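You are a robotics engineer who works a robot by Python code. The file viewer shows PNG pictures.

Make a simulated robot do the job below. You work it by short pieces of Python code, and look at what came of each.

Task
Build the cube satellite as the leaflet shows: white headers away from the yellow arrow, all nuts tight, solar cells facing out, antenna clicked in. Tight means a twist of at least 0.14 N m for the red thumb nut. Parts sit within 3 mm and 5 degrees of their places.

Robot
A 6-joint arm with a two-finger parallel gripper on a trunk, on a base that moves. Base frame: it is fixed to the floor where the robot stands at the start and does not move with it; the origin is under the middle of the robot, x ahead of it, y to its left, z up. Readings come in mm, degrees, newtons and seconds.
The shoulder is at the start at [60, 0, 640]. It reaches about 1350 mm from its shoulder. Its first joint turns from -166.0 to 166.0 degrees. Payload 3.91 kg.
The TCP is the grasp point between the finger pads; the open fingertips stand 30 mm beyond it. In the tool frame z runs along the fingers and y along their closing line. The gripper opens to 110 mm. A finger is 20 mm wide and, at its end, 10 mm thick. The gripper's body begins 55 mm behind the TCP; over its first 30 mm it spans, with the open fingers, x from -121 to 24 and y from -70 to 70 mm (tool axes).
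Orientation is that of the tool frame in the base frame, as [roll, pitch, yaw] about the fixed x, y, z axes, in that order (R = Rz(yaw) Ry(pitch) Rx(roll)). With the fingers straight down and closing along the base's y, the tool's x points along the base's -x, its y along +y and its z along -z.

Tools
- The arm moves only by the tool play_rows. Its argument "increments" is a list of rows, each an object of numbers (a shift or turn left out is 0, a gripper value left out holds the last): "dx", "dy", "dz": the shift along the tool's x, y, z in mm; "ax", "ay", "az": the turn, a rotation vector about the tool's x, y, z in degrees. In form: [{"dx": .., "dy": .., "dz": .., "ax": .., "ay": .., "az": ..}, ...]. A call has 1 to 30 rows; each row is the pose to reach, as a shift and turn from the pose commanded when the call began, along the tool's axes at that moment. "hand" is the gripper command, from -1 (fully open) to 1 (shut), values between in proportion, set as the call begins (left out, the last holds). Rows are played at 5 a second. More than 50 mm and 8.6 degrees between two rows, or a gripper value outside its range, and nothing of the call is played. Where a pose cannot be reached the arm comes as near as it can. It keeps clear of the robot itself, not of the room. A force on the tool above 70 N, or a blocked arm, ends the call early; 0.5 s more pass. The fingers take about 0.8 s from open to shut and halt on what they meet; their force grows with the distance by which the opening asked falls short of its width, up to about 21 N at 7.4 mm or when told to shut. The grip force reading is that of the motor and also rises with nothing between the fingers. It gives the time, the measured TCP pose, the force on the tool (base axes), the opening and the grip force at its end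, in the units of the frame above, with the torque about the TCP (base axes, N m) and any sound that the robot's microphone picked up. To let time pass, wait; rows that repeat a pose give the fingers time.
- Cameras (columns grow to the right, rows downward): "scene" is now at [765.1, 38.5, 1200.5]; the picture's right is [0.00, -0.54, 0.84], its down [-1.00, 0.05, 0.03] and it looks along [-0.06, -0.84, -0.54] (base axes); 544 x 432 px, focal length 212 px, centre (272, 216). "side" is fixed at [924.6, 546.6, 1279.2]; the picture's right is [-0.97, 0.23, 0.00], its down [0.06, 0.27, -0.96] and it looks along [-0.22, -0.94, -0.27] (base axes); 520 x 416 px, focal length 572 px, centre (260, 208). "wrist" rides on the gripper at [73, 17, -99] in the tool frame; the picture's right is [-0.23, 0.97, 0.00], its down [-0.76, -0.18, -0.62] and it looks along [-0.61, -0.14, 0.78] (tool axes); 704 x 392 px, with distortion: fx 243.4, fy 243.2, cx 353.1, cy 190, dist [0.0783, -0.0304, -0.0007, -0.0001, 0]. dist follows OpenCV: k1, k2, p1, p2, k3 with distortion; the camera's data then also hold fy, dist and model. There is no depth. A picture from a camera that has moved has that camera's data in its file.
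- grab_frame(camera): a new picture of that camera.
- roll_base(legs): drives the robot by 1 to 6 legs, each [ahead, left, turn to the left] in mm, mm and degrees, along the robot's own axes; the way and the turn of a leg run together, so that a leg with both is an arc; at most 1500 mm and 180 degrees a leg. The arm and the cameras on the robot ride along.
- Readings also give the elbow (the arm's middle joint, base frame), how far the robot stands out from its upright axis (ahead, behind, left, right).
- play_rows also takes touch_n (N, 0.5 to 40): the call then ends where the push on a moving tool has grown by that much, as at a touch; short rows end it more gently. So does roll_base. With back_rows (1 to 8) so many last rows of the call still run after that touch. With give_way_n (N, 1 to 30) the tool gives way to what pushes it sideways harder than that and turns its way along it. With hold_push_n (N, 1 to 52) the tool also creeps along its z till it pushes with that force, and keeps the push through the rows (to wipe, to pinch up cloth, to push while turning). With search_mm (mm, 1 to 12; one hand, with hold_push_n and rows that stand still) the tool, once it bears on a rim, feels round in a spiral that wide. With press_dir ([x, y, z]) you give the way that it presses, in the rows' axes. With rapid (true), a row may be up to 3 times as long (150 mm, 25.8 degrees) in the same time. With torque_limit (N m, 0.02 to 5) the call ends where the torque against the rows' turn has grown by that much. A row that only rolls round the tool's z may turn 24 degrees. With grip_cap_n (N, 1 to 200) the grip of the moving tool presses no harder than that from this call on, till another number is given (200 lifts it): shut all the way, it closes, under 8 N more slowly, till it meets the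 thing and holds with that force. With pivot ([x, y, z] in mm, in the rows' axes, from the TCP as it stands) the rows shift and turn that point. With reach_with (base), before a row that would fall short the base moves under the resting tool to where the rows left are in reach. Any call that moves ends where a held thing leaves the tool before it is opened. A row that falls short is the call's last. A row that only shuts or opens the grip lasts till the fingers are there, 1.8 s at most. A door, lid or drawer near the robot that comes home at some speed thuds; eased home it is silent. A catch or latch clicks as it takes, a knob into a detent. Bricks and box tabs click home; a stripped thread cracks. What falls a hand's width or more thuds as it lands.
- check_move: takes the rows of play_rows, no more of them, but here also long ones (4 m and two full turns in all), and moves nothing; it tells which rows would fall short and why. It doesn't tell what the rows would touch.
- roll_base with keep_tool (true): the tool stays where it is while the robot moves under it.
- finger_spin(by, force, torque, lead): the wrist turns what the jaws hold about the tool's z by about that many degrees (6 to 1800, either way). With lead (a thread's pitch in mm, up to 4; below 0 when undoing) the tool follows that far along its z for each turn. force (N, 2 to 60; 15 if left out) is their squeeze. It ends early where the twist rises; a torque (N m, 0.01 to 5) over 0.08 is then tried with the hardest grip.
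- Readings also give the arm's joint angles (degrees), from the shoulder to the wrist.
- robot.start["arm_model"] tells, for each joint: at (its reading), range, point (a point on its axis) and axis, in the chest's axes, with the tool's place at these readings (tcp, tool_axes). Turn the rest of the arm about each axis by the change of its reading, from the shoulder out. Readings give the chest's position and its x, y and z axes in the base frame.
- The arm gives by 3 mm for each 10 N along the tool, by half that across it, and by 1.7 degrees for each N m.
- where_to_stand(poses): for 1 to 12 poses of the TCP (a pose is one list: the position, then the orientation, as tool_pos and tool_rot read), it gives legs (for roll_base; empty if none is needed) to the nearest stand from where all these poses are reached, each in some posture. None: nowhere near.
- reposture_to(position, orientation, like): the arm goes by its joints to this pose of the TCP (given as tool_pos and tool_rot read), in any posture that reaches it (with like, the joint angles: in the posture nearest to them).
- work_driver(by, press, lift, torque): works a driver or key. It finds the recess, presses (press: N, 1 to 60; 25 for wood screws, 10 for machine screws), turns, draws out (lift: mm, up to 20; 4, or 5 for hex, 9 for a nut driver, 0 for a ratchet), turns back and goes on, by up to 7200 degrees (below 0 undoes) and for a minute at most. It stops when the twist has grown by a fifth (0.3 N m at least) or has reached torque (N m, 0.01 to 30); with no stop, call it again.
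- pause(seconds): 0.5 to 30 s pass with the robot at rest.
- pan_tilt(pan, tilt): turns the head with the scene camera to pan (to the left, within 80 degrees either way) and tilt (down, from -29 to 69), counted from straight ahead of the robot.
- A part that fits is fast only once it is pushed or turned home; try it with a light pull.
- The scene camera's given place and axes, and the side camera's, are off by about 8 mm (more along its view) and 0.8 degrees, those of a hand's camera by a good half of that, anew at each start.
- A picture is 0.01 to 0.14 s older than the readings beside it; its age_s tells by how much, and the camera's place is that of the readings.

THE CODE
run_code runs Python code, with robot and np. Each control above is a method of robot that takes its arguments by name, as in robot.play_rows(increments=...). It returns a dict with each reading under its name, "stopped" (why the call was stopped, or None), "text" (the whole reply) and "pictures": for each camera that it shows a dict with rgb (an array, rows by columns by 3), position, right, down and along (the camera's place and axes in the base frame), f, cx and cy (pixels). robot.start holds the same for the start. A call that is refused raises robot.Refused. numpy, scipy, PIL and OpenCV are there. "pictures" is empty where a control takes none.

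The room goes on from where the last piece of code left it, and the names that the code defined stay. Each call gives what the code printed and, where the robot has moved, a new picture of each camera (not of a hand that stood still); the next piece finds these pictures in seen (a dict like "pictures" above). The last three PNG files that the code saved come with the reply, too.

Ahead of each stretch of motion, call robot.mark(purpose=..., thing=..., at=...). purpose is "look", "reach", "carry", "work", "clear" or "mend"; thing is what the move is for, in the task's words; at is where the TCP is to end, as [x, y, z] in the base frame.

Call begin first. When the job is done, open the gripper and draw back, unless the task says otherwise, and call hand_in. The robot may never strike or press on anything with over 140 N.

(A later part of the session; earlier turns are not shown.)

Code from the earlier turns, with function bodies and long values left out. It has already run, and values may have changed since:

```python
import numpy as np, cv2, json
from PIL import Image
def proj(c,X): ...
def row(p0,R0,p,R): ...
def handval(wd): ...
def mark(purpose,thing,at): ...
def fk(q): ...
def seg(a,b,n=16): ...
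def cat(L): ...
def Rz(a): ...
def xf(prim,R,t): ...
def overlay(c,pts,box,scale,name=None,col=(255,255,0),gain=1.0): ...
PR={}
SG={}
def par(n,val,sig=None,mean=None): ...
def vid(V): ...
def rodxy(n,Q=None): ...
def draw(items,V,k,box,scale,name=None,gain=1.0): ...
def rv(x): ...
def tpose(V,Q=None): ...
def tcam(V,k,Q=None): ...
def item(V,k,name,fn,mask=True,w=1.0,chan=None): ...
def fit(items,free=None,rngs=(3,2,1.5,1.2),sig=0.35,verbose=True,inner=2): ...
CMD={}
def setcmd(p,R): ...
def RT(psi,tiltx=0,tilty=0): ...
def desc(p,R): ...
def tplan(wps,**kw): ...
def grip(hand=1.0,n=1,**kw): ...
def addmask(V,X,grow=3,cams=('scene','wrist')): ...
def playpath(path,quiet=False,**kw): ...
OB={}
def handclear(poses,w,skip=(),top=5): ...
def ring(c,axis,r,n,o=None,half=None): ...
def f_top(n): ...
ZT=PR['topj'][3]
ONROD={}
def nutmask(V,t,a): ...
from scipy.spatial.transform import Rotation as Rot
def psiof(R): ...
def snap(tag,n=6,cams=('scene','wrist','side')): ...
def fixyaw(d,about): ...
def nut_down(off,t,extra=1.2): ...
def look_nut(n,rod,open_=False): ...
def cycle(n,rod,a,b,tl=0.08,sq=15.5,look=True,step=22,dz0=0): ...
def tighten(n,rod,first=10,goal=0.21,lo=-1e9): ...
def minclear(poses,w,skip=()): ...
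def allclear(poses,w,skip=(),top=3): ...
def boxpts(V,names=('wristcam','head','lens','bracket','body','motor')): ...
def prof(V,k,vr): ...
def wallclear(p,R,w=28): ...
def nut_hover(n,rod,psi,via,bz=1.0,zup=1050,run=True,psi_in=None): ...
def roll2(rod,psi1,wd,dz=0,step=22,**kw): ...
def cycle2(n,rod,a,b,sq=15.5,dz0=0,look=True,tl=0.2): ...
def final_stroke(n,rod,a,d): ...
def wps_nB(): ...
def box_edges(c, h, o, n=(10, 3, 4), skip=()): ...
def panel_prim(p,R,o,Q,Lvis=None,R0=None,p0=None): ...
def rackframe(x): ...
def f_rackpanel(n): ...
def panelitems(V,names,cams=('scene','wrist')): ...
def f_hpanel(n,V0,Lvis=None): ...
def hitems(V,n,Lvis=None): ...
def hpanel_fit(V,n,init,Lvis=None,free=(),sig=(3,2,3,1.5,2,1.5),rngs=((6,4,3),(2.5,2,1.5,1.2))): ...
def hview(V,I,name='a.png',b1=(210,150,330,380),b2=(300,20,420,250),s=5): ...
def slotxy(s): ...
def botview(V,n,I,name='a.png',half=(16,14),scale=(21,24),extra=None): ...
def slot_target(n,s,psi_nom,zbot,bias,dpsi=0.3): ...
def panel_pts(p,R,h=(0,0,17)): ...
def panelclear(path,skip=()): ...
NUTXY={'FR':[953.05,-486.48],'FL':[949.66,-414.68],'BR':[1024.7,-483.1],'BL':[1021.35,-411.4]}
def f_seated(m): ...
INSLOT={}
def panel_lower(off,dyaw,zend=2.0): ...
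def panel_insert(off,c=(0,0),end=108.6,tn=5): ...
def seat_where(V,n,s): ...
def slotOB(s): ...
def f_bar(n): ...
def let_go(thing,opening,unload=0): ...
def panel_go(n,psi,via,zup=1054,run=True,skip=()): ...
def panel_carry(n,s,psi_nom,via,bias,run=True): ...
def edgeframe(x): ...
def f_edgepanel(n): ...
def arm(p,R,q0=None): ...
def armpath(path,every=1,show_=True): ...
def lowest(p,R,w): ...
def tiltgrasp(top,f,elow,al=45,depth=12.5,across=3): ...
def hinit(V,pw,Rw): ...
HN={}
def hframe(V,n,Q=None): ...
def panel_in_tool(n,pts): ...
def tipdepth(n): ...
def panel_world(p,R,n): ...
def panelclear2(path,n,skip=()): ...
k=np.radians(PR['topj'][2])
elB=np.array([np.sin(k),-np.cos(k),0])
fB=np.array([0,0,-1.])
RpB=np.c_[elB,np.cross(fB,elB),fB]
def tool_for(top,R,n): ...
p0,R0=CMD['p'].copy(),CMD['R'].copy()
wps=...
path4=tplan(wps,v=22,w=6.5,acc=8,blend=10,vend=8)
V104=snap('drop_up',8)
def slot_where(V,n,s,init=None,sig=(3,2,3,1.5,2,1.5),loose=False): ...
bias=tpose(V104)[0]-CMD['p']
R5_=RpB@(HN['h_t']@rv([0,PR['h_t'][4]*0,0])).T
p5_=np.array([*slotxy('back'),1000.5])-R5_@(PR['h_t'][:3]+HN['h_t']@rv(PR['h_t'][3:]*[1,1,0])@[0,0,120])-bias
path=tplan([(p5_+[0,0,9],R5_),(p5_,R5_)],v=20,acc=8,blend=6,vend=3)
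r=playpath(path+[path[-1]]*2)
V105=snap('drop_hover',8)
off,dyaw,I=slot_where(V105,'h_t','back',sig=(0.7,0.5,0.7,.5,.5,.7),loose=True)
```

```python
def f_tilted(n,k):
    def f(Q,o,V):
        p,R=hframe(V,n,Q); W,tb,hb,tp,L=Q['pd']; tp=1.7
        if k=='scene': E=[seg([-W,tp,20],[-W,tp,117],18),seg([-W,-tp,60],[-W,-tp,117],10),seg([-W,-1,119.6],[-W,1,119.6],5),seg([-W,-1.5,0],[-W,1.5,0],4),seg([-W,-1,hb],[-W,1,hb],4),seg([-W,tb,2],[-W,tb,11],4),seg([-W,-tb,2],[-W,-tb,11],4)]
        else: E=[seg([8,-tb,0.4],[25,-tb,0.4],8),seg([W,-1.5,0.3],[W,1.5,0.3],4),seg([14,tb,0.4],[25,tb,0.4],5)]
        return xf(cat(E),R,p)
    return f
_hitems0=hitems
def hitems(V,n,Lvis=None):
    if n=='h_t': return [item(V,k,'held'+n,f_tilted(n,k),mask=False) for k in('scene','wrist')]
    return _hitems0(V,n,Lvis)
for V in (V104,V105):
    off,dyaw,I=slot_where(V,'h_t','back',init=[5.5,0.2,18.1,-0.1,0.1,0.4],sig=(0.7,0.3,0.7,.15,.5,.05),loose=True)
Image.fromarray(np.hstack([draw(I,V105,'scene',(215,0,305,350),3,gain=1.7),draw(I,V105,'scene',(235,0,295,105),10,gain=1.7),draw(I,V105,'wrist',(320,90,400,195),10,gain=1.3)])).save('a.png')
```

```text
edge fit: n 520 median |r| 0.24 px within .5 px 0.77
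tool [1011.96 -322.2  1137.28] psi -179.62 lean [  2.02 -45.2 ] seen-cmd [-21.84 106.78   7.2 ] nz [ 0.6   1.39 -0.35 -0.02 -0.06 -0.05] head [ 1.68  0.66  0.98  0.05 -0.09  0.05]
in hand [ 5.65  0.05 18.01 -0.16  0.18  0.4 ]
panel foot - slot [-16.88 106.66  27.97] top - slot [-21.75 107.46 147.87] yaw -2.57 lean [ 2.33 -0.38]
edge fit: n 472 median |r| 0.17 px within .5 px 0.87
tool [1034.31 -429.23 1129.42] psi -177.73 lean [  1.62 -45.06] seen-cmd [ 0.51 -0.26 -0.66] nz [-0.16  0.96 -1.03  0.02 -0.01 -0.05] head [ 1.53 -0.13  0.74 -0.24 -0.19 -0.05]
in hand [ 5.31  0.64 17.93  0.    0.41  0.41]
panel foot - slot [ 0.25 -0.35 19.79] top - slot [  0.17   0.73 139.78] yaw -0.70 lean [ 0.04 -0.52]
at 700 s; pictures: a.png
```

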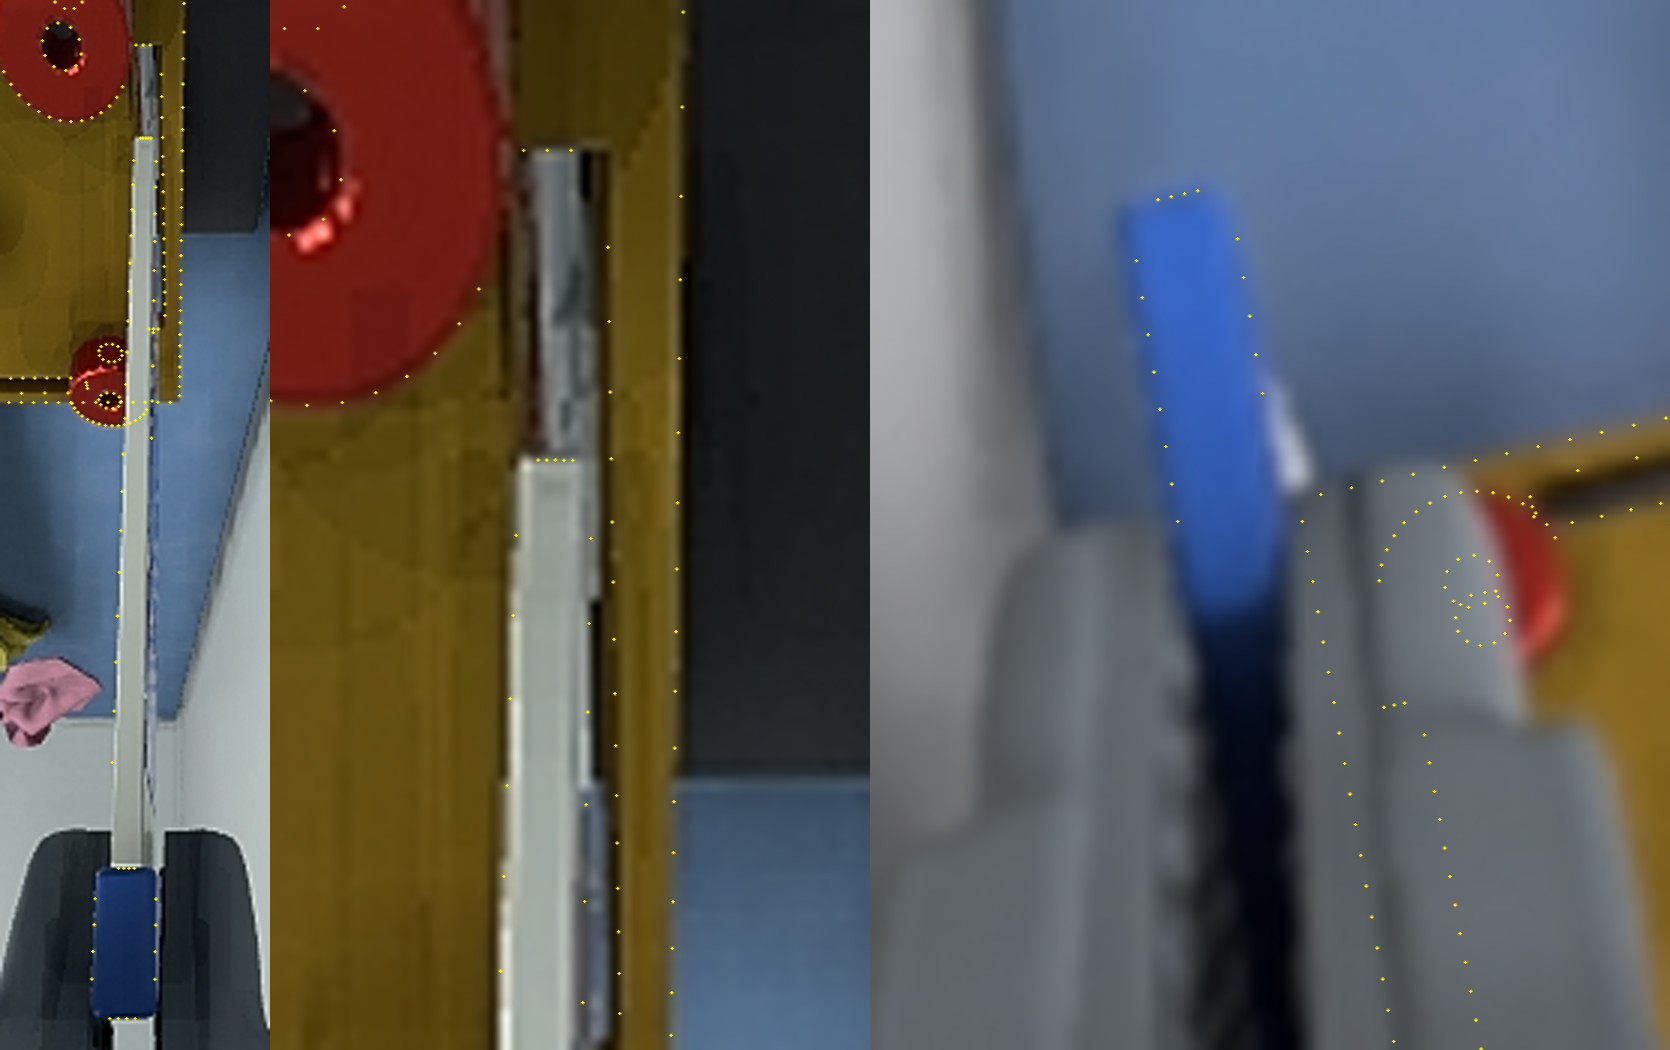

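```python
p0,R0=CMD['p'].copy(),CMD['R'].copy(); c=np.array([-0.2,0.2,0]); R1=Rz(0.4)@R0; D=off[2]-3.5
path=[(p0+c+[0,0,-d],R1) for d in (0.8,3,6.5,10,13,D-1,D)]
r=playpath(path+[path[-1]],touch_n=3)
V106=snap('drop_low',8); PR['head_vdrop_low']=PR['head_vdrop_hover'].copy()
off,dyaw,I=slot_where(V106,'h_t','back',init=[5.5,0.3,18.0,-0.1,0.2,0.4],sig=(0.7,0.3,0.7,.15,.5,.05),loose=True)
Image.fromarray(np.hstack([draw(I,V106,'scene',(215,0,305,350),3,gain=1.7),draw(I,V106,'scene',(235,0,295,105),10,gain=1.7),draw(I,V106,'wrist',(320,90,400,195),10,gain=1.3)])).save('a.png')
```

```text
t 701.5 uvz [1033.64 -429.48 1113.7 ] psi -177.24 lean [  1.85 -40.54] F [-0.26  0.76 -1.5 ] M [-0.04 -0.01  0.01] w 5.4 g 21.2 stopped None
   read-cmd [ 0.03 -0.7  -0.08] [-0.11  0.14 -0.2 ] mean F None
edge fit: n 477 median |r| 0.20 px within .5 px 0.89
tool [1034.21 -428.74 1112.69] psi -177.30 lean [  1.88 -44.98] seen-cmd [ 0.6   0.04 -1.1 ] nz [ 0.64  1.5  -1.03  0.04 -0.06 -0.08] head [ 1.45  0.28  0.73 -0.22 -0.12 -0.05]
in hand [ 5.47  0.63 17.57  0.03  0.49  0.42]
panel foot - slot [0.24 0.25 3.41] top - slot [  0.19   1.36 123.4 ] yaw -0.28 lean [ 0.03 -0.53]
at 702 s; pictures: scene, wrist, side, a.png
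```

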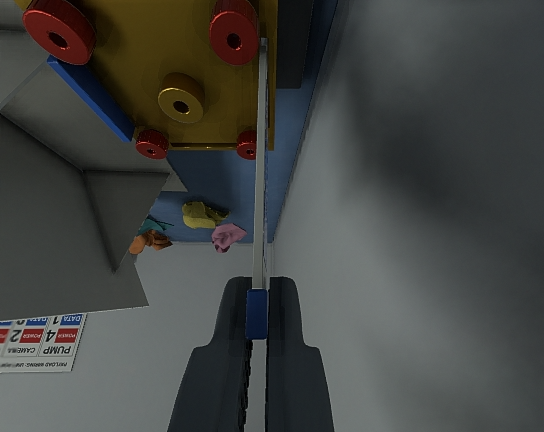

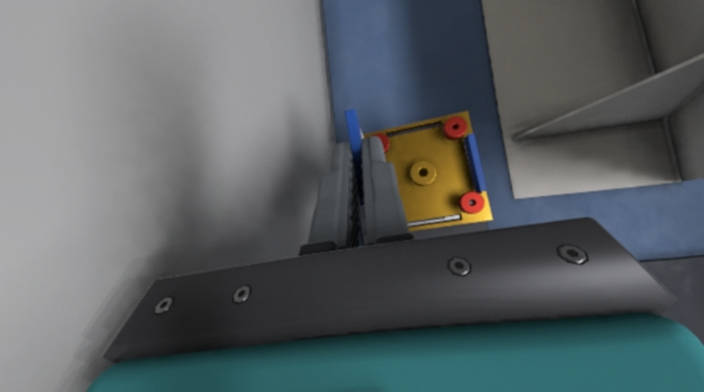

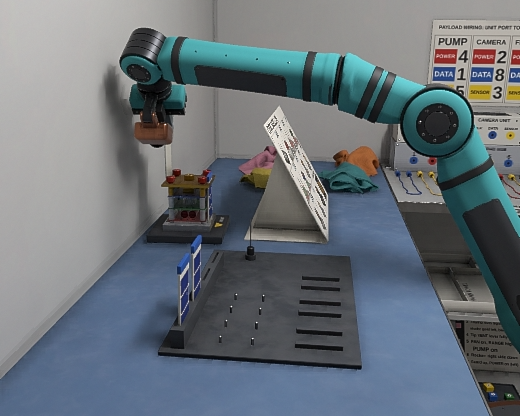

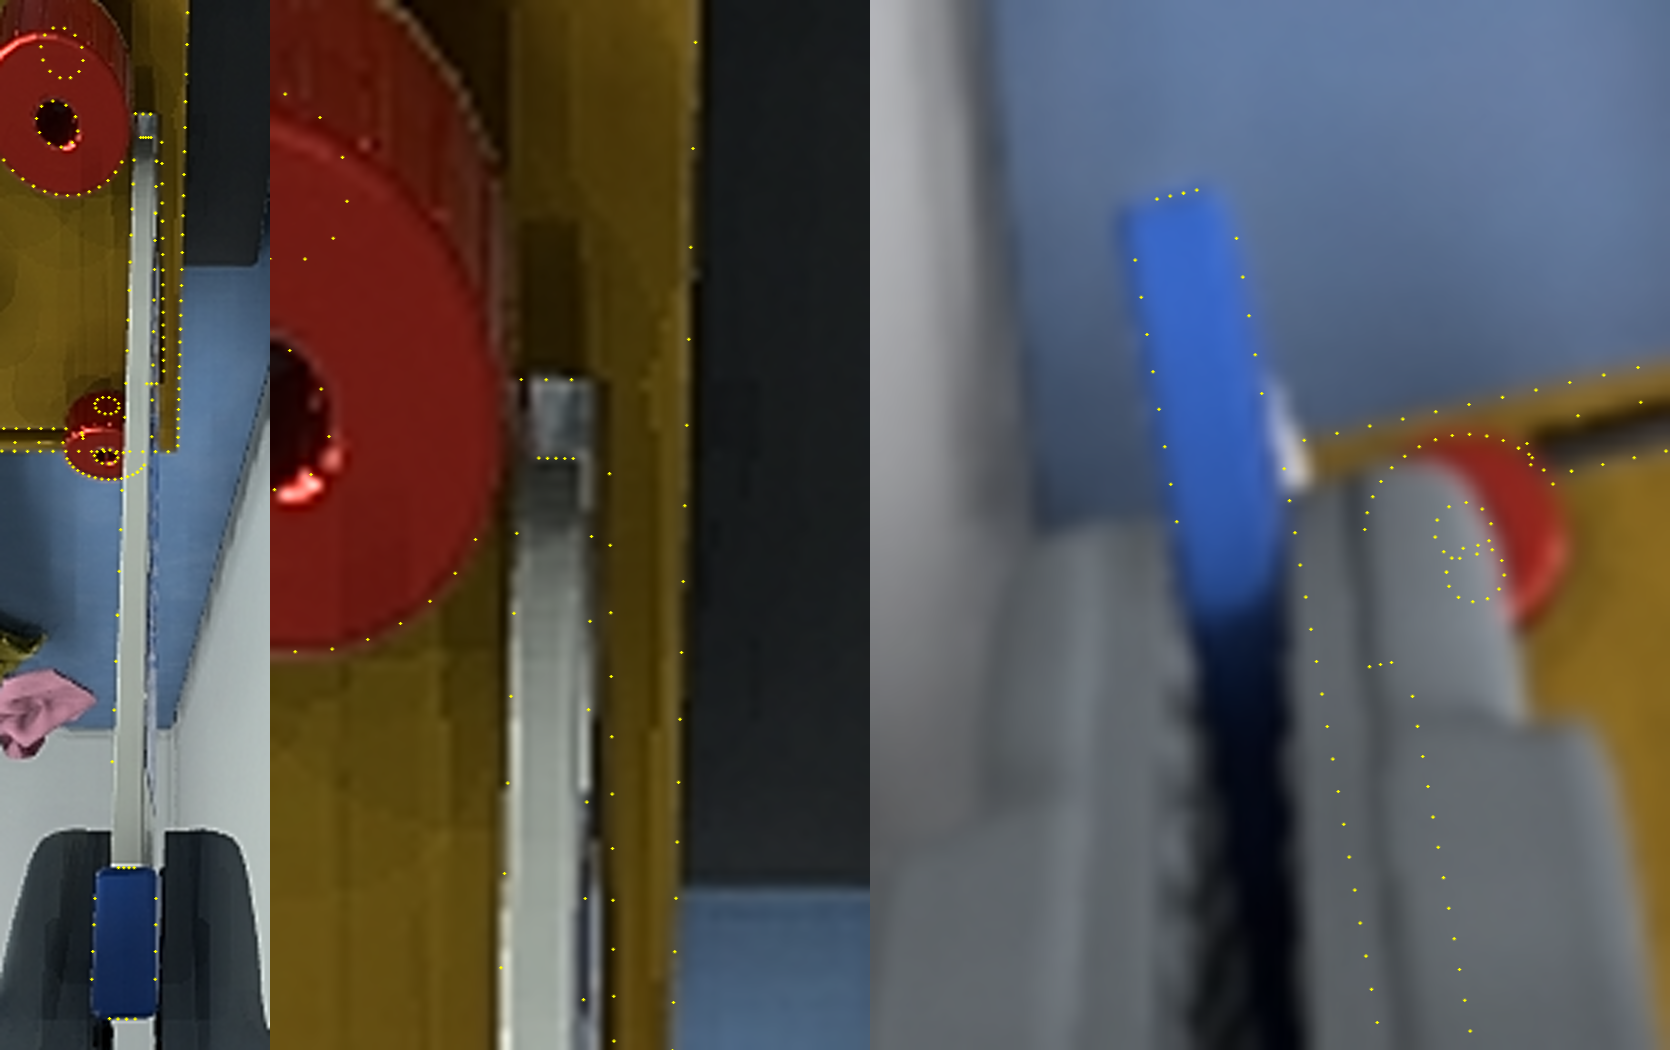

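```python
p0,R0=CMD['p'].copy(),CMD['R'].copy(); D=off[2]; tot=123.4-21.3
ds=[1.5,3.5,6,9.5]+list(np.arange(14,92,5.0))+[93,96.5,99.3,101.2,tot]
path=[(p0+[-0.1,-1.0*d/tot,-d],R0) for d in ds]
print(handclear(path[-3:],16,top=6))
r=playpath(path+[path[-1]]*2,touch_n=5)
V107=snap('drop_in',8); PR['head_vdrop_in']=PR['head_vdrop_low'].copy(); SG['head_vdrop_in'][0][:]=PR['head_vdrop_low']
J=[item(V107,k,'held_nut'+m,f_seated(m)) for k in ['wrist'] for m in ('FR','FL')]+[item(V107,'wrist','topj',f_top('topj'))]
fit(J,free=['nz_drop_in'],rngs=(5,3,2)); pp,Rp=hframe(V107,'h_t'); print(desc(*tpose(V107)),'bar top - slot',pp-[*slotxy('back'),ZT])
Image.fromarray(np.hstack([overlay(tcam(V107,'scene'),[],(120,0,400,380),2,gain=1.9),draw(J,V107,'wrist',(300,60,540,250),4,gain=1.3)])).save('a.png')
```

```text
topj/tip 4.0, nutBL/finger 7.0, nutBL/tip 8.1, wall/body 12.7, nutBR/tip 15.4, rodBL/finger 16.1
t 707.1 uvz [1033.51 -429.73 1011.1 ] psi -177.24 lean [  1.85 -40.54] F [-0.07  0.19 -0.6 ] M [-0.02  0.02 -0.01] w 5.4 g 20.9 stopped None
   read-cmd [ 0.01  0.04 -0.58] [-0.11  0.14 -0.2 ] mean F [-0.01  0.81 -0.19]
edge fit: n 233 median |r| 0.39 px within .5 px 0.58
[1033.69 -429.92 1011.17] psi -177.32 lean [  1.89 -44.99] bar top - slot [-0.34  0.18 21.89]
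at 707 s; pictures: scene, wrist, side, a.png
```

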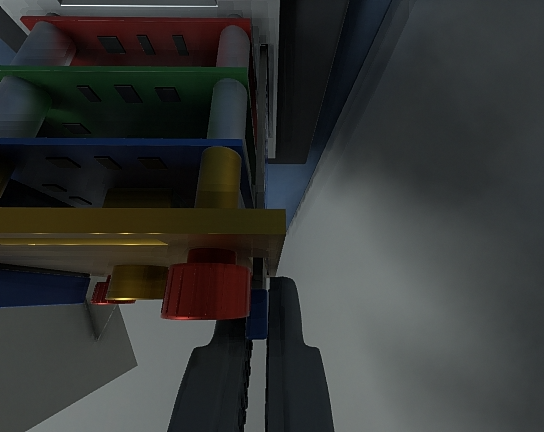

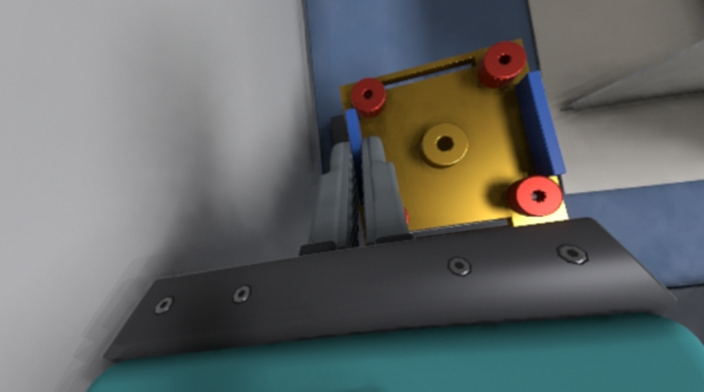

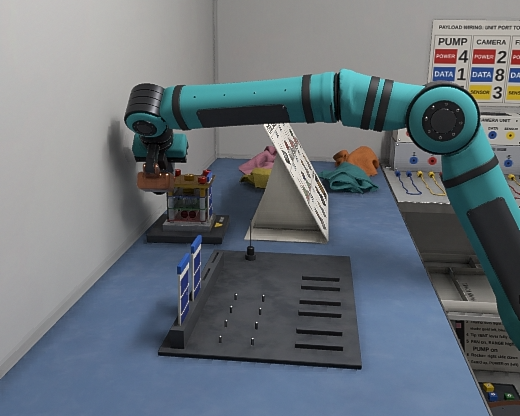

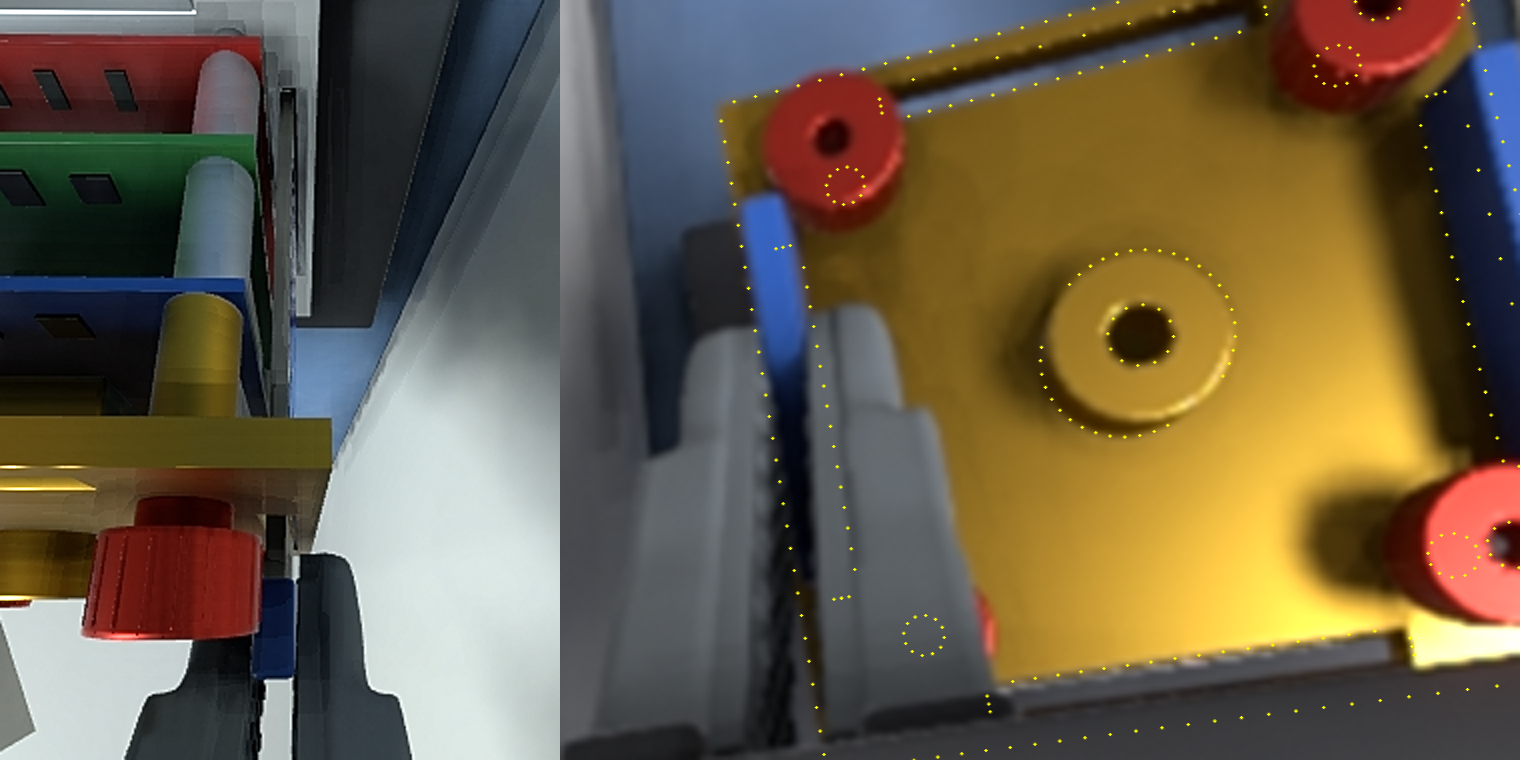

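```python
p0,R0=CMD['p'].copy(),CMD['R'].copy()
r=playpath([(p0-[0,0,1.5],R0)],touch_n=4,quiet=True)
mark('clear','solar panel',CMD['p']+[0,45,45])
r=playpath([(CMD['p'],CMD['R'])]*2,hand=handval(15)); print(r['text'][-160:])
V108=snap('drop_rel',8); SG['head_vdrop_rel'][0][:]=PR['head_vdrop_low']; PR['head_vdrop_rel']=PR['head_vdrop_low'].copy()
J=[item(V108,'wrist','topj',f_top('topj'))]; fit(J,free=['nz_drop_rel'],rngs=(5,3,2))
def barpts(s,ztop,hb=12.6):
    Rk=Rz(PR['topj'][2]+{'back':0,'left':90,'front':180,'right':270}[s]); c=np.array([*slotxy(s),0])
    L=[seg([x,-27,z],[x,27,z],12)[0] for x in(-2.85,2.85) for z in(ztop,)]+[seg([-2.85,y,z],[2.85,y,z],4)[0] for y in(-27,27) for z in(ztop,ztop-hb)]
    return np.vstack(L)@Rk.T+c
pts=np.vstack([barpts('back',994.6),barpts('front',994.6)])
Image.fromarray(np.hstack([overlay(tcam(V108,'scene'),proj(tcam(V108,'scene'),pts),(190,220,330,370),5,gain=1.9),overlay(tcam(V108,'wrist'),proj(tcam(V108,'wrist'),pts),(310,55,590,205),5,gain=1.3)[:, :1250]])).save('a.png')
```

```text
t 708.5 uvz [1033.89 -432.04 1009.9 ] psi -177.31 lean [  1.75 -40.55] F [ 0.54 -0.03 -0.5 ] M [-0.01  0.03 -0.02] w 15.3 g 0.0 stopped None
   read-cmd [ 0.38 -2.26 -0.28] [-0.11  0.21 -0.27] mean F [0.28 0.3  0.05]
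 536.0]
chest position: [131.6, -239.9, 639.0]
chest axes: [[1.0, 0.0008, -0.0045], [-0.0007, 1.0, 0.0018], [0.0045, -0.0018, 1.0]]
head pan, tilt: [-0.1, 23.9]
edge fit: n 214 median |r| 0.27 px within .5 px 0.63
at 709 s; pictures: scene, wrist, side, a.png
```

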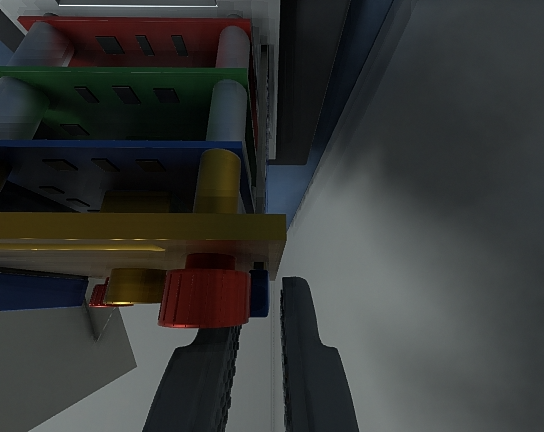

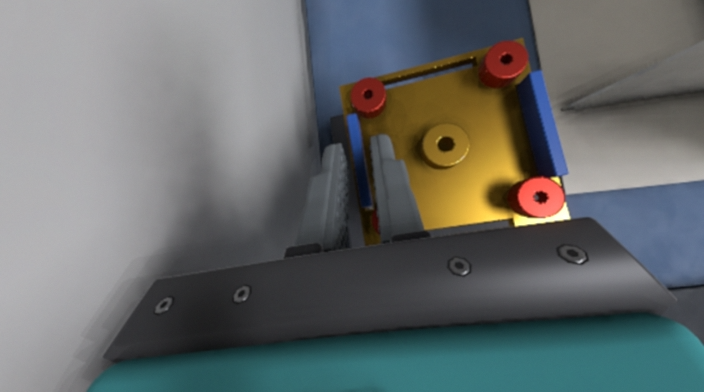

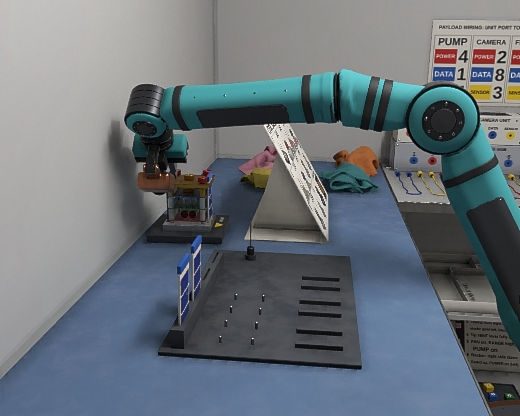

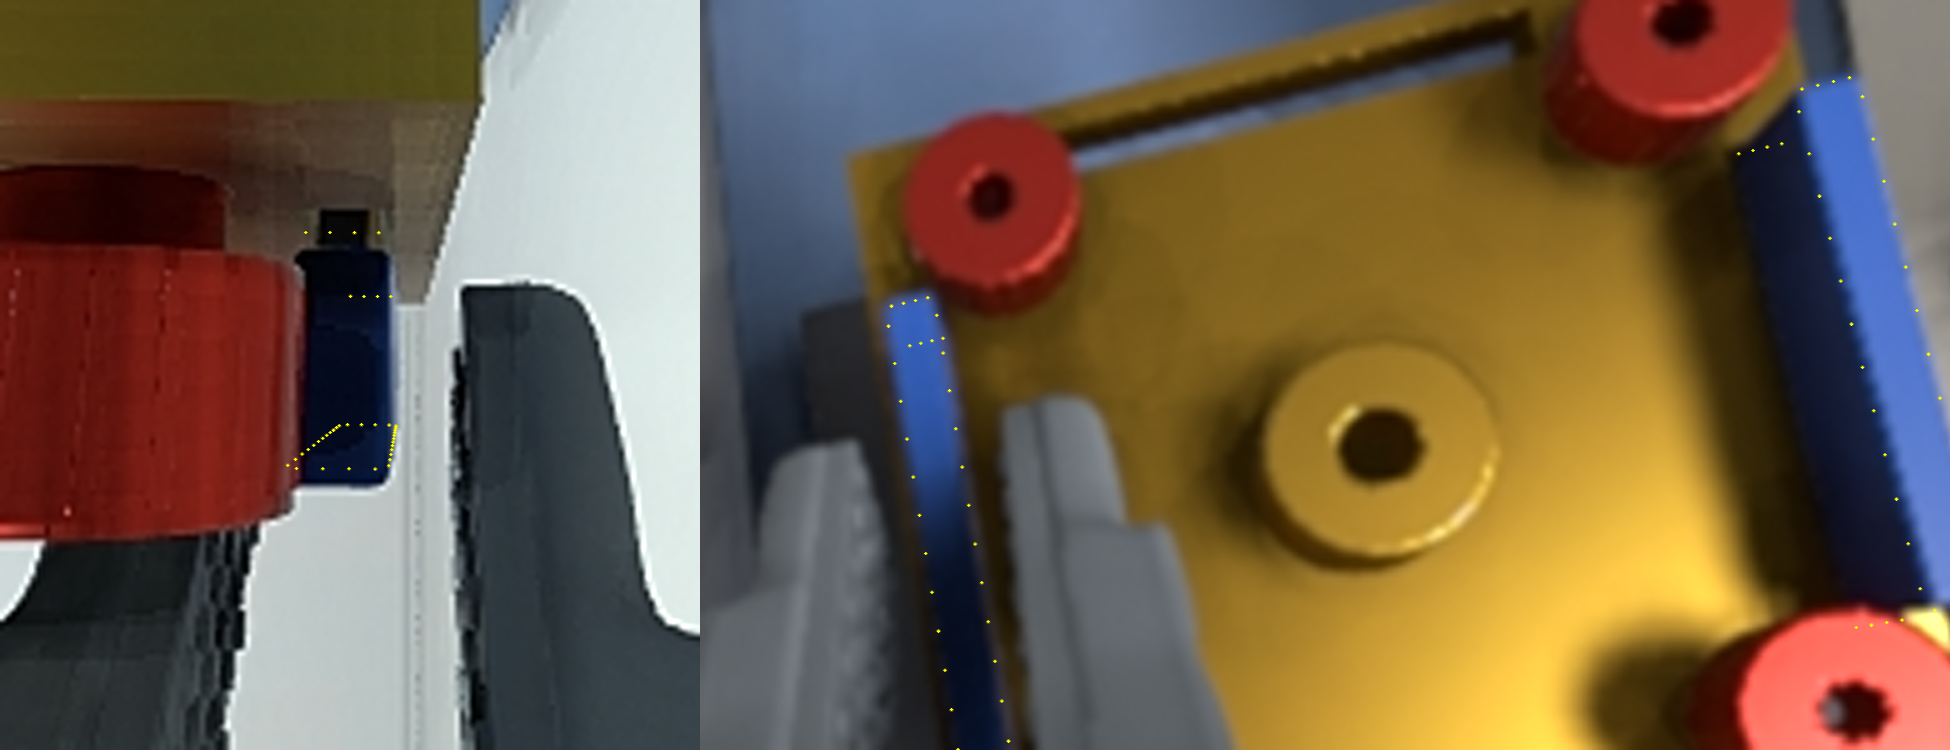

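```python
def f_plateside(Q,o,V):
    T=Q['topj']; R=Rz(T[2]); t=np.array([T[0],T[1],T[3]]); hs=53.83
    E=[seg([-20,hs,0],[52,hs,0],30),seg([hs,-50,0],[hs,50,0],16),seg([hs,hs,-4],[hs,hs,-1],3)]
    P=[xf(cat(E),R,t)]
    for m in ('BL',): P.append(ring(np.array([*NUTXY[m],995.5]),np.array([0,0,-1.]),9.6,16,o,(-70,70)))
    P.append(ring(np.array([*T[:2],ZT+12]),np.array([0,0,-1.]),11.87,12,o,(-60,10)))
    return cat(P)
Js=[item(V108,'scene','heldps',f_plateside,mask=False)]; SG['head_vdrop_rel'][1][:]=[1,1,1,.1,.1,.1]
fit(Js,free=['head_vdrop_rel'],rngs=(5,3,2)); print(PR['head_vdrop_rel'])
c=tcam(V108,'scene'); pts=np.vstack([barpts('back',995.3),barpts('front',995.3),Js[0]['fn'](PR,c['position'],V108)[0]])
Image.fromarray(overlay(c,proj(c,pts),(0,200,310,345),6,gain=1.9)).save('a.png')
```

```text
edge fit: n 66 median |r| 0.15 px within .5 px 0.89
[ 1.57  0.37  1.58 -0.21 -0.1  -0.11]
at 709 s; pictures: a.png
```

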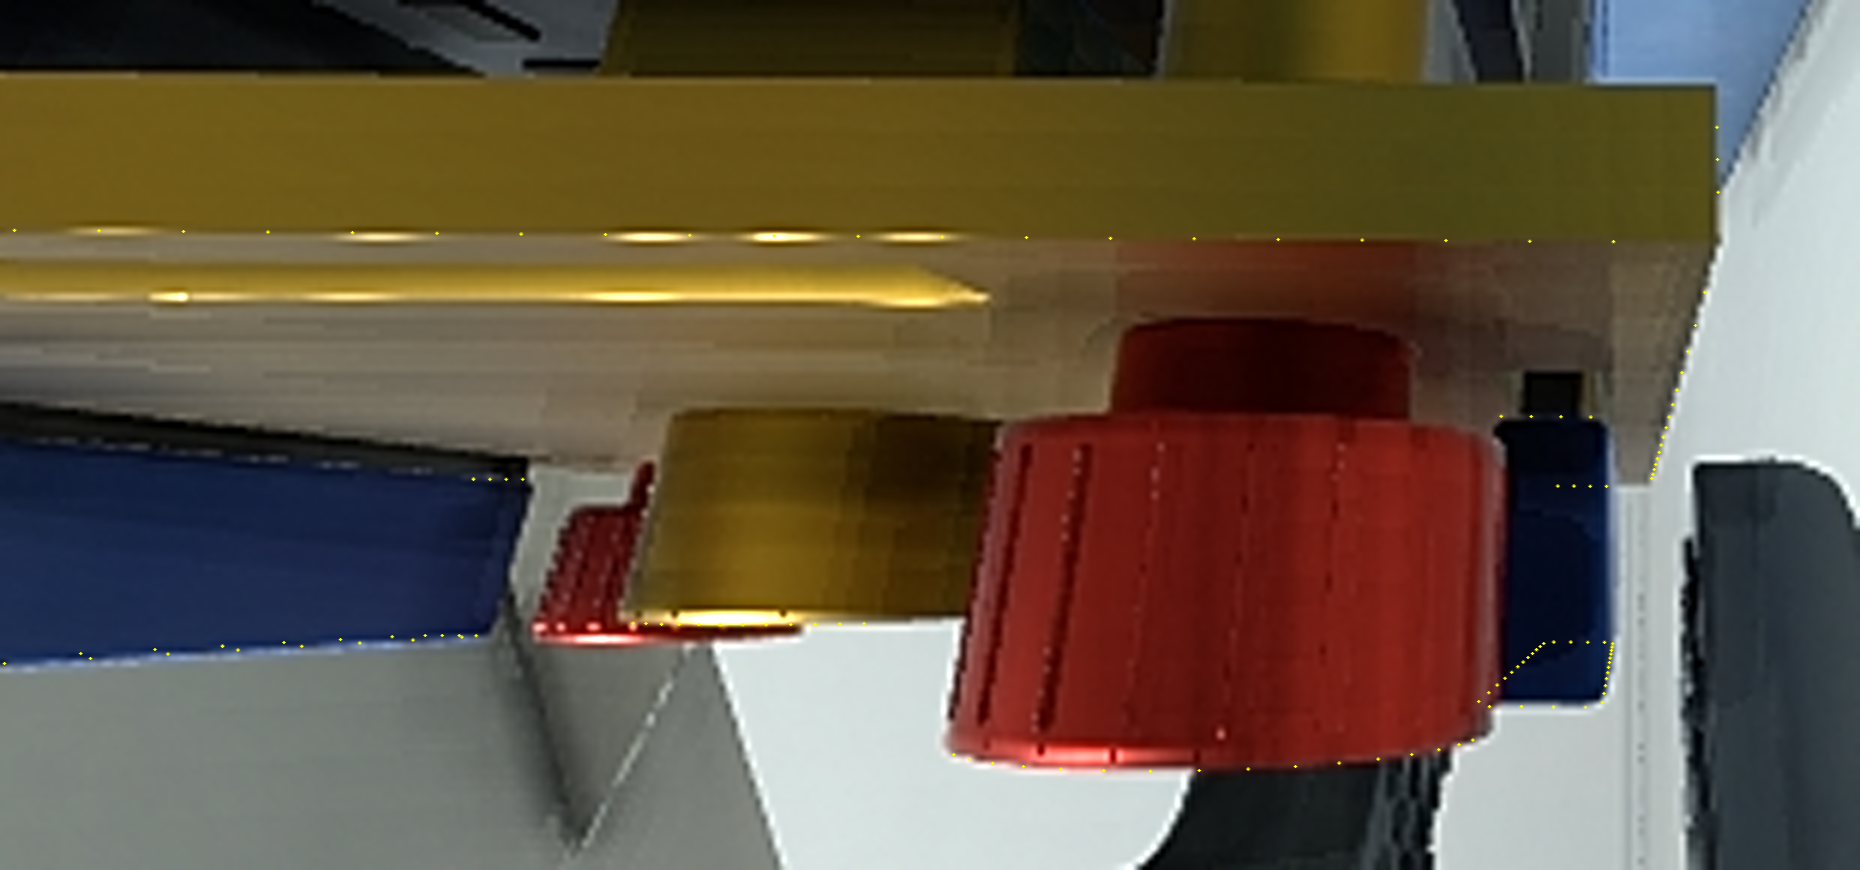

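```python
INSLOT['back']=995.3; INSLOT['front']=995.3; slotOB('back'); slotOB('front')
G_P=16.8; BP=np.array([0.4,0.0,-0.6]); n='p2'
pg=PR[n][:3]+[0,0,G_P]; Rg=RT(180.3); p0,R0=CMD['p'].copy(),CMD['R'].copy()
wps=[(p0+[0,16,44],R0),([1000,-330,1075],RT(181,0,-25) if False else Rot.from_matrix([R0,Rg]).mean([0.65,0.35]).as_matrix()),(pg+[20,-50,75],Rg),(pg+[0,0,50]-BP,Rg),(pg-BP,Rg)]
path=tplan(wps,v=38,blend=14,vend=4); print(len(path),handclear(path,24,skip=[n,'topj','in_back'],top=6)); armpath(path)
pre=[(p0+[0,2,6],R0),(p0+[0,7,20],R0)]
keep=(p0,R0); setcmd(*pre[-1]); path=tplan(wps,v=38,blend=14,vend=4); setcmd(*keep)
mark('clear','solar panel',p0+[0,16,44]); r=playpath(pre+path[:2],quiet=True)
mark('reach','solar panel',pg); r=playpath(path[2:]+[path[-1]]*2,hand=handval(24))
V109=snap('p3_pre',8); I=hpanel_fit(V109,'h_p3',[0,0.5,16.5,0.7,0,0.4],Lvis=88); hview(V109,I,s=4)
```

```text
20 nutBL/finger 9.8, nutBL/tip 9.8, wall/body 12.9, rodBL/finger 18.5, rodBL/tip 18.9, nutBR/tip 19.6
joints min [  6.  10.   0.  66. -45.  80. -96.] max [ 26.  24.   0.  86.  -0.  93. -77.] largest step [2. 1. 0. 2. 6. 3. 2.] forearm: wall 32, leaflet 124, nutBL 160, topj 168
t 713.8 uvz [879.26 -29.34 997.2 ] psi -179.80 lean [0.3 0. ] F [-0.69 -0.77 -0.6 ] M [0.04 0.01 0.01] w 24.2 g 0.1 stopped None
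   read-cmd [-0.54  0.16 -0.8 ] [ 0.  -0.3 -0.1] mean F [-0.29  0.07 -0.35]
edge fit: n 217 median |r| 0.28 px within .5 px 0.68
panel in hand [-0.25 -1.23 16.15  0.64  0.1   0.78] +- [0.06 0.02 0.08 0.04 0.13 0.05]
at 714 s; pictures: scene, wrist, side, a.png
```

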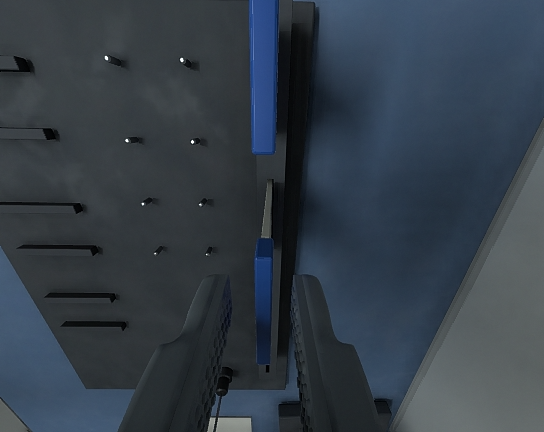

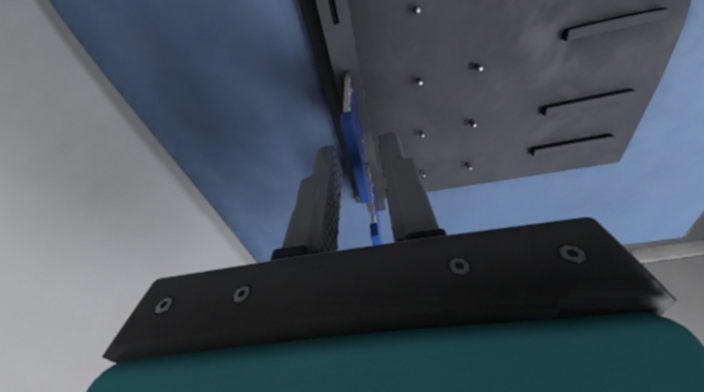

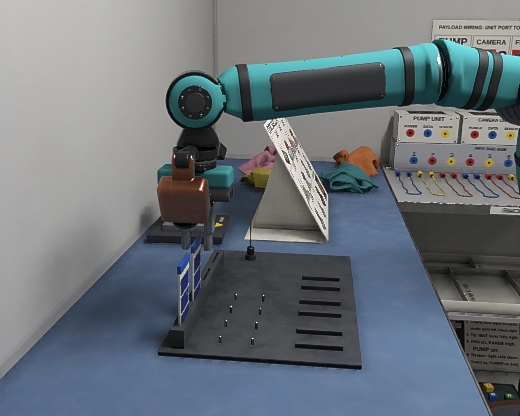

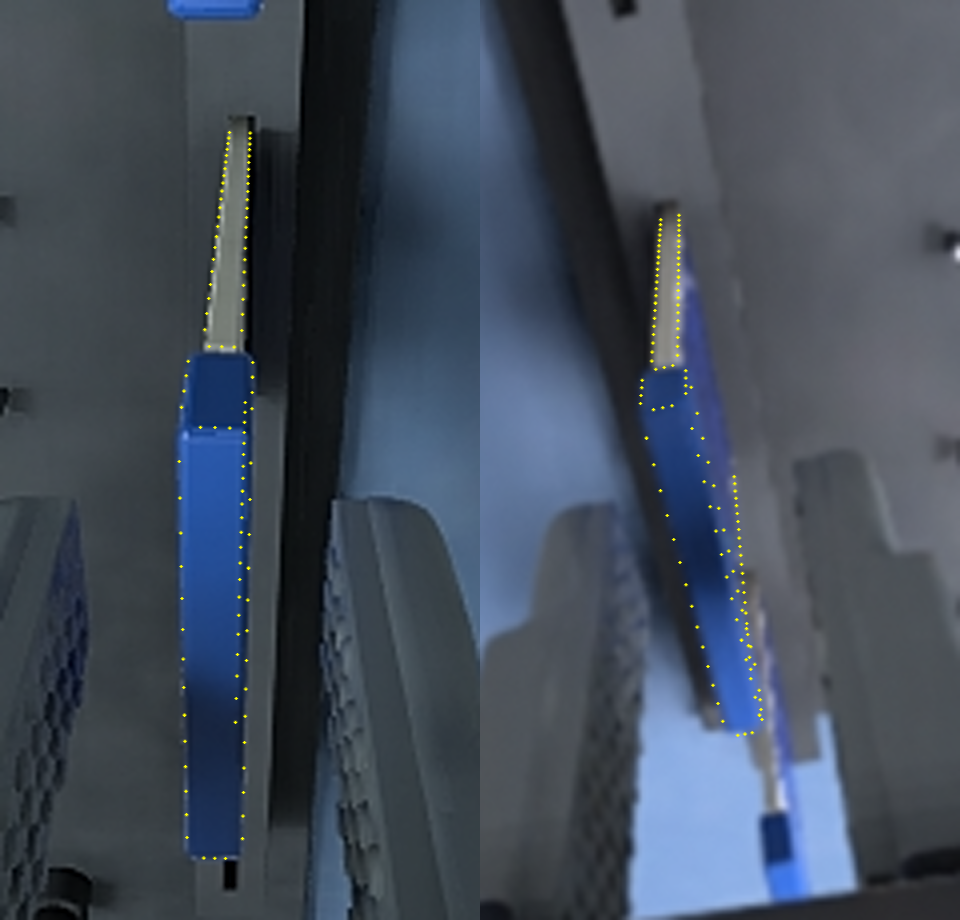

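```python
def panel_pick(n,tag,rackname):
    h=PR[n]; p0,R0=CMD['p'].copy(),CMD['R'].copy(); dy=h[1]-np.radians(h[3])*100-0.25; c=R0@[h[0] if abs(h[0])>1.2 else 0,dy,0]
    if np.linalg.norm(c)>0.9: playpath([(p0+c,R0)],quiet=True)
    r=grip(1.0); OB.pop(rackname,None); p0=CMD['p'].copy()
    r=playpath([(p0+[0,0,d],R0) for d in (2,5,9,14,19,24,30,38,50,62,70,73,73)])
    V=snap(tag,8); I=hpanel_fit(V,n,[h[0],0.25,h[2],0.05,0,0.35],sig=(1.5,0.5,2,.5,1,.2),rngs=((4,3),(2.5,2,1.5))); return V,I
V110,I=panel_pick('h_p3','p3_up','p2'); hview(V110,I,b1=(210,130,330,380),b2=(300,20,420,270),s=4)
```

```text
t 714.9 uvz [882.93 -29.87 996.1 ] psi -179.80 lean [0.2 0. ] F [0.91 0.42 0.3 ] M [0.02 0.01 0.  ] w 5.3 g 21.5 stopped None
   read-cmd [ 0.54 -0.39 -1.9 ] [ 0.  -0.2 -0.1] mean F [0.05 0.04 0.6 ]
t 717.7 uvz [ 884.44  -29.35 1070.2 ] psi -179.80 lean [-0.1  0.1] F [-0.01  0.95 -0.1 ] M [-0.    0.03 -0.01] w 5.2 g 21.7 stopped None
   read-cmd [ 2.05  0.13 -0.8 ] [ 0.1  0.1 -0.1] mean F None
edge fit: n 185 median |r| 0.33 px within .5 px 0.69
panel in hand [-0.12  0.03 15.49  0.12  0.15  0.28] +- [0.06 0.04 0.09 0.03 0.06 0.05]
at 718 s; pictures: scene, wrist, side, a.png
```

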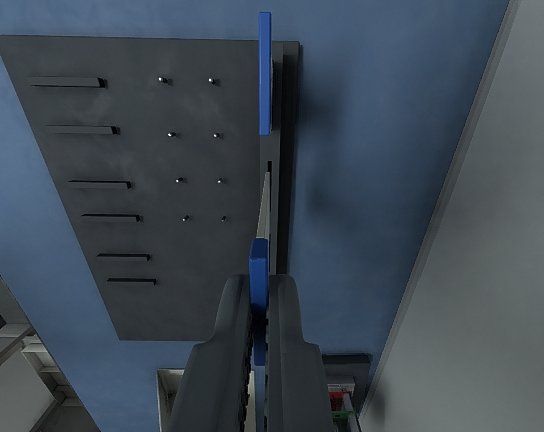

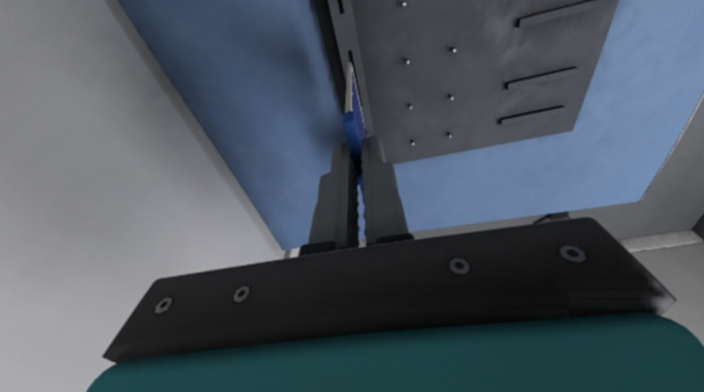

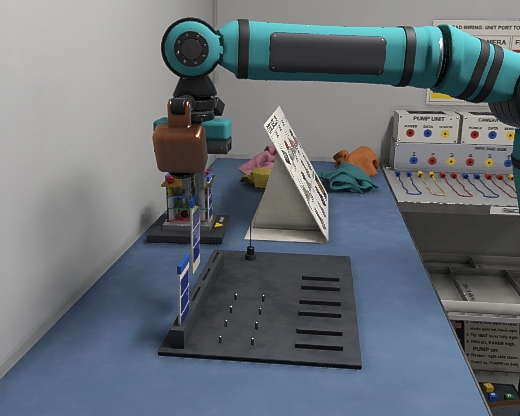

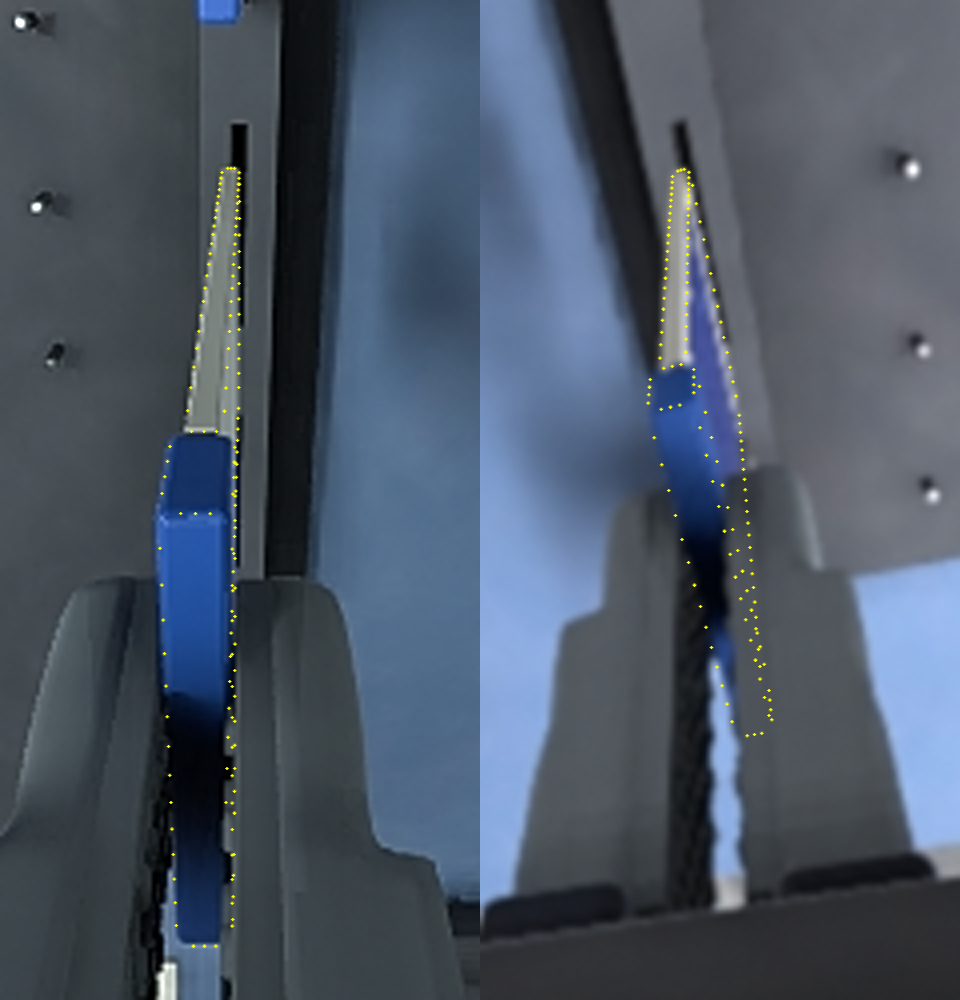

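```python
def panel_carry2(n,s,psi_nom,via,bias,run=True):
    ph,Rh,psi=slot_target(n,s,psi_nom,1002.0,np.array(bias),dpsi=0.1)
    path=tplan(via+[([ph[0],ph[1],ph[2]+12],Rh),(ph,Rh)],v=24,w=6.8,acc=8,blend=10,vend=3)
    print(len(path),handclear(path,6,top=4),'| panel',panelclear2(path,n)); armpath(path)
    if not run: return path
    return playpath(path+[path[-1]]*2)
via=[([935,-100,1073],RT(128)),([952,-200,1076],RT(30)),([972,-290,1110],RT(-58)),([986,-345,1150],RT(-87))]
path=panel_carry2('h_p3','right',-87.44,via,[0.5,0.3,-0.5],run=False)
print(np.round([[*p,psiof(R),wallclear(p,R)[0]] for p,R in path[::4]+path[-3:]]))
```

```text
52 wall/wristcam 10.9, wall/bracket 33.9, wall/head 35.2, wall/lens 69.8 | panel nutFR 7.1, nutBR 7.9, rodFR 15.6, rodBR 16.6, nutFL 18.8 lowest 935
joints min [  6.  11.   0.  38.  -0.  92. -76.] max [ 41.  31.   0.  78.   0. 110. 164.] largest step [2. 1. 0. 3. 0. 2. 6.] forearm: wall 78, leaflet 109, p1 257, in_front 265
[[ 884.  -31. 1071.  179.  158.]
 [ 907.  -62. 1072.  156.  117.]
 [ 933.  -98. 1073.  129.   54.]
 [ 939. -126. 1074.  103.   35.]
 [ 944. -153. 1075.   76.   31.]
 [ 949. -181. 1075.   49.   42.]
 [ 954. -208. 1079.   22.   74.]
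 [ 960. -236. 1089.   -5.   80.]
 [ 966. -263. 1100.  -32.   48.]
 [ 972. -292. 1111.  -59.   21.]
 [ 985. -342. 1148.  -85.   10.]
 [ 987. -433. 1150.  -87.    9.]
 [ 988. -492. 1149.  -87.    8.]
 [ 988. -496. 1145.  -87.    8.]
 [ 988. -496. 1140.  -87.    8.]
 [ 988. -496. 1138.  -87.    8.]]
at 718 s; pictures: none, as the robot has not moved
```

```python
mark('carry','solar panel',[*slotxy('right'),1011])
r=panel_carry2('h_p3','right',-87.44,via,[0.5,0.3,-0.5]); print(r['joint angles'])
if not r['stopped']:
    V111=snap('p3_hover',8); off,dyaw,I=slot_where(V111,'h_p3','right',sig=(1.5,0.5,2,.5,1,.1)); botview(V111,'h_p3',I,half=(48,42),scale=(7,8)); hview(V111,I,'b.png',b1=(200,110,350,380),b2=(280,0,430,270),s=4)
```

```text
52 wall/wristcam 10.9, wall/bracket 33.9, wall/head 35.2, wall/lens 69.8 | panel nutFR 7.1, nutBR 7.9, rodFR 15.6, rodBR 16.6, nutFL 18.8 lowest 935
joints min [  6.  11.   0.  38.  -0.  92. -76.] max [ 41.  31.   0.  78.   0. 110. 164.] largest step [2. 1. 0. 3. 0. 2. 6.] forearm: wall 78, leaflet 109, p1 257, in_front 265
t 719.9 uvz [ 919.8   -81.06 1070.8 ] psi 143.20 lean [-0.02  0.14] F [-0.86  0.66  0.2 ] M [-0.01  0.04  0.02] w 0.0 g 15.6 stopped stopped in row 9: the held thing left the tool; the commanded pose is now the measured one
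   read-cmd [-0.29 -1.04 -1.63] [0.14 0.02 0.38] mean F None
[10.8, 12.9, 0.0, 74.3, 0.1, 92.5, -45.0]
at 720 s; pictures: scene, wrist, side
```

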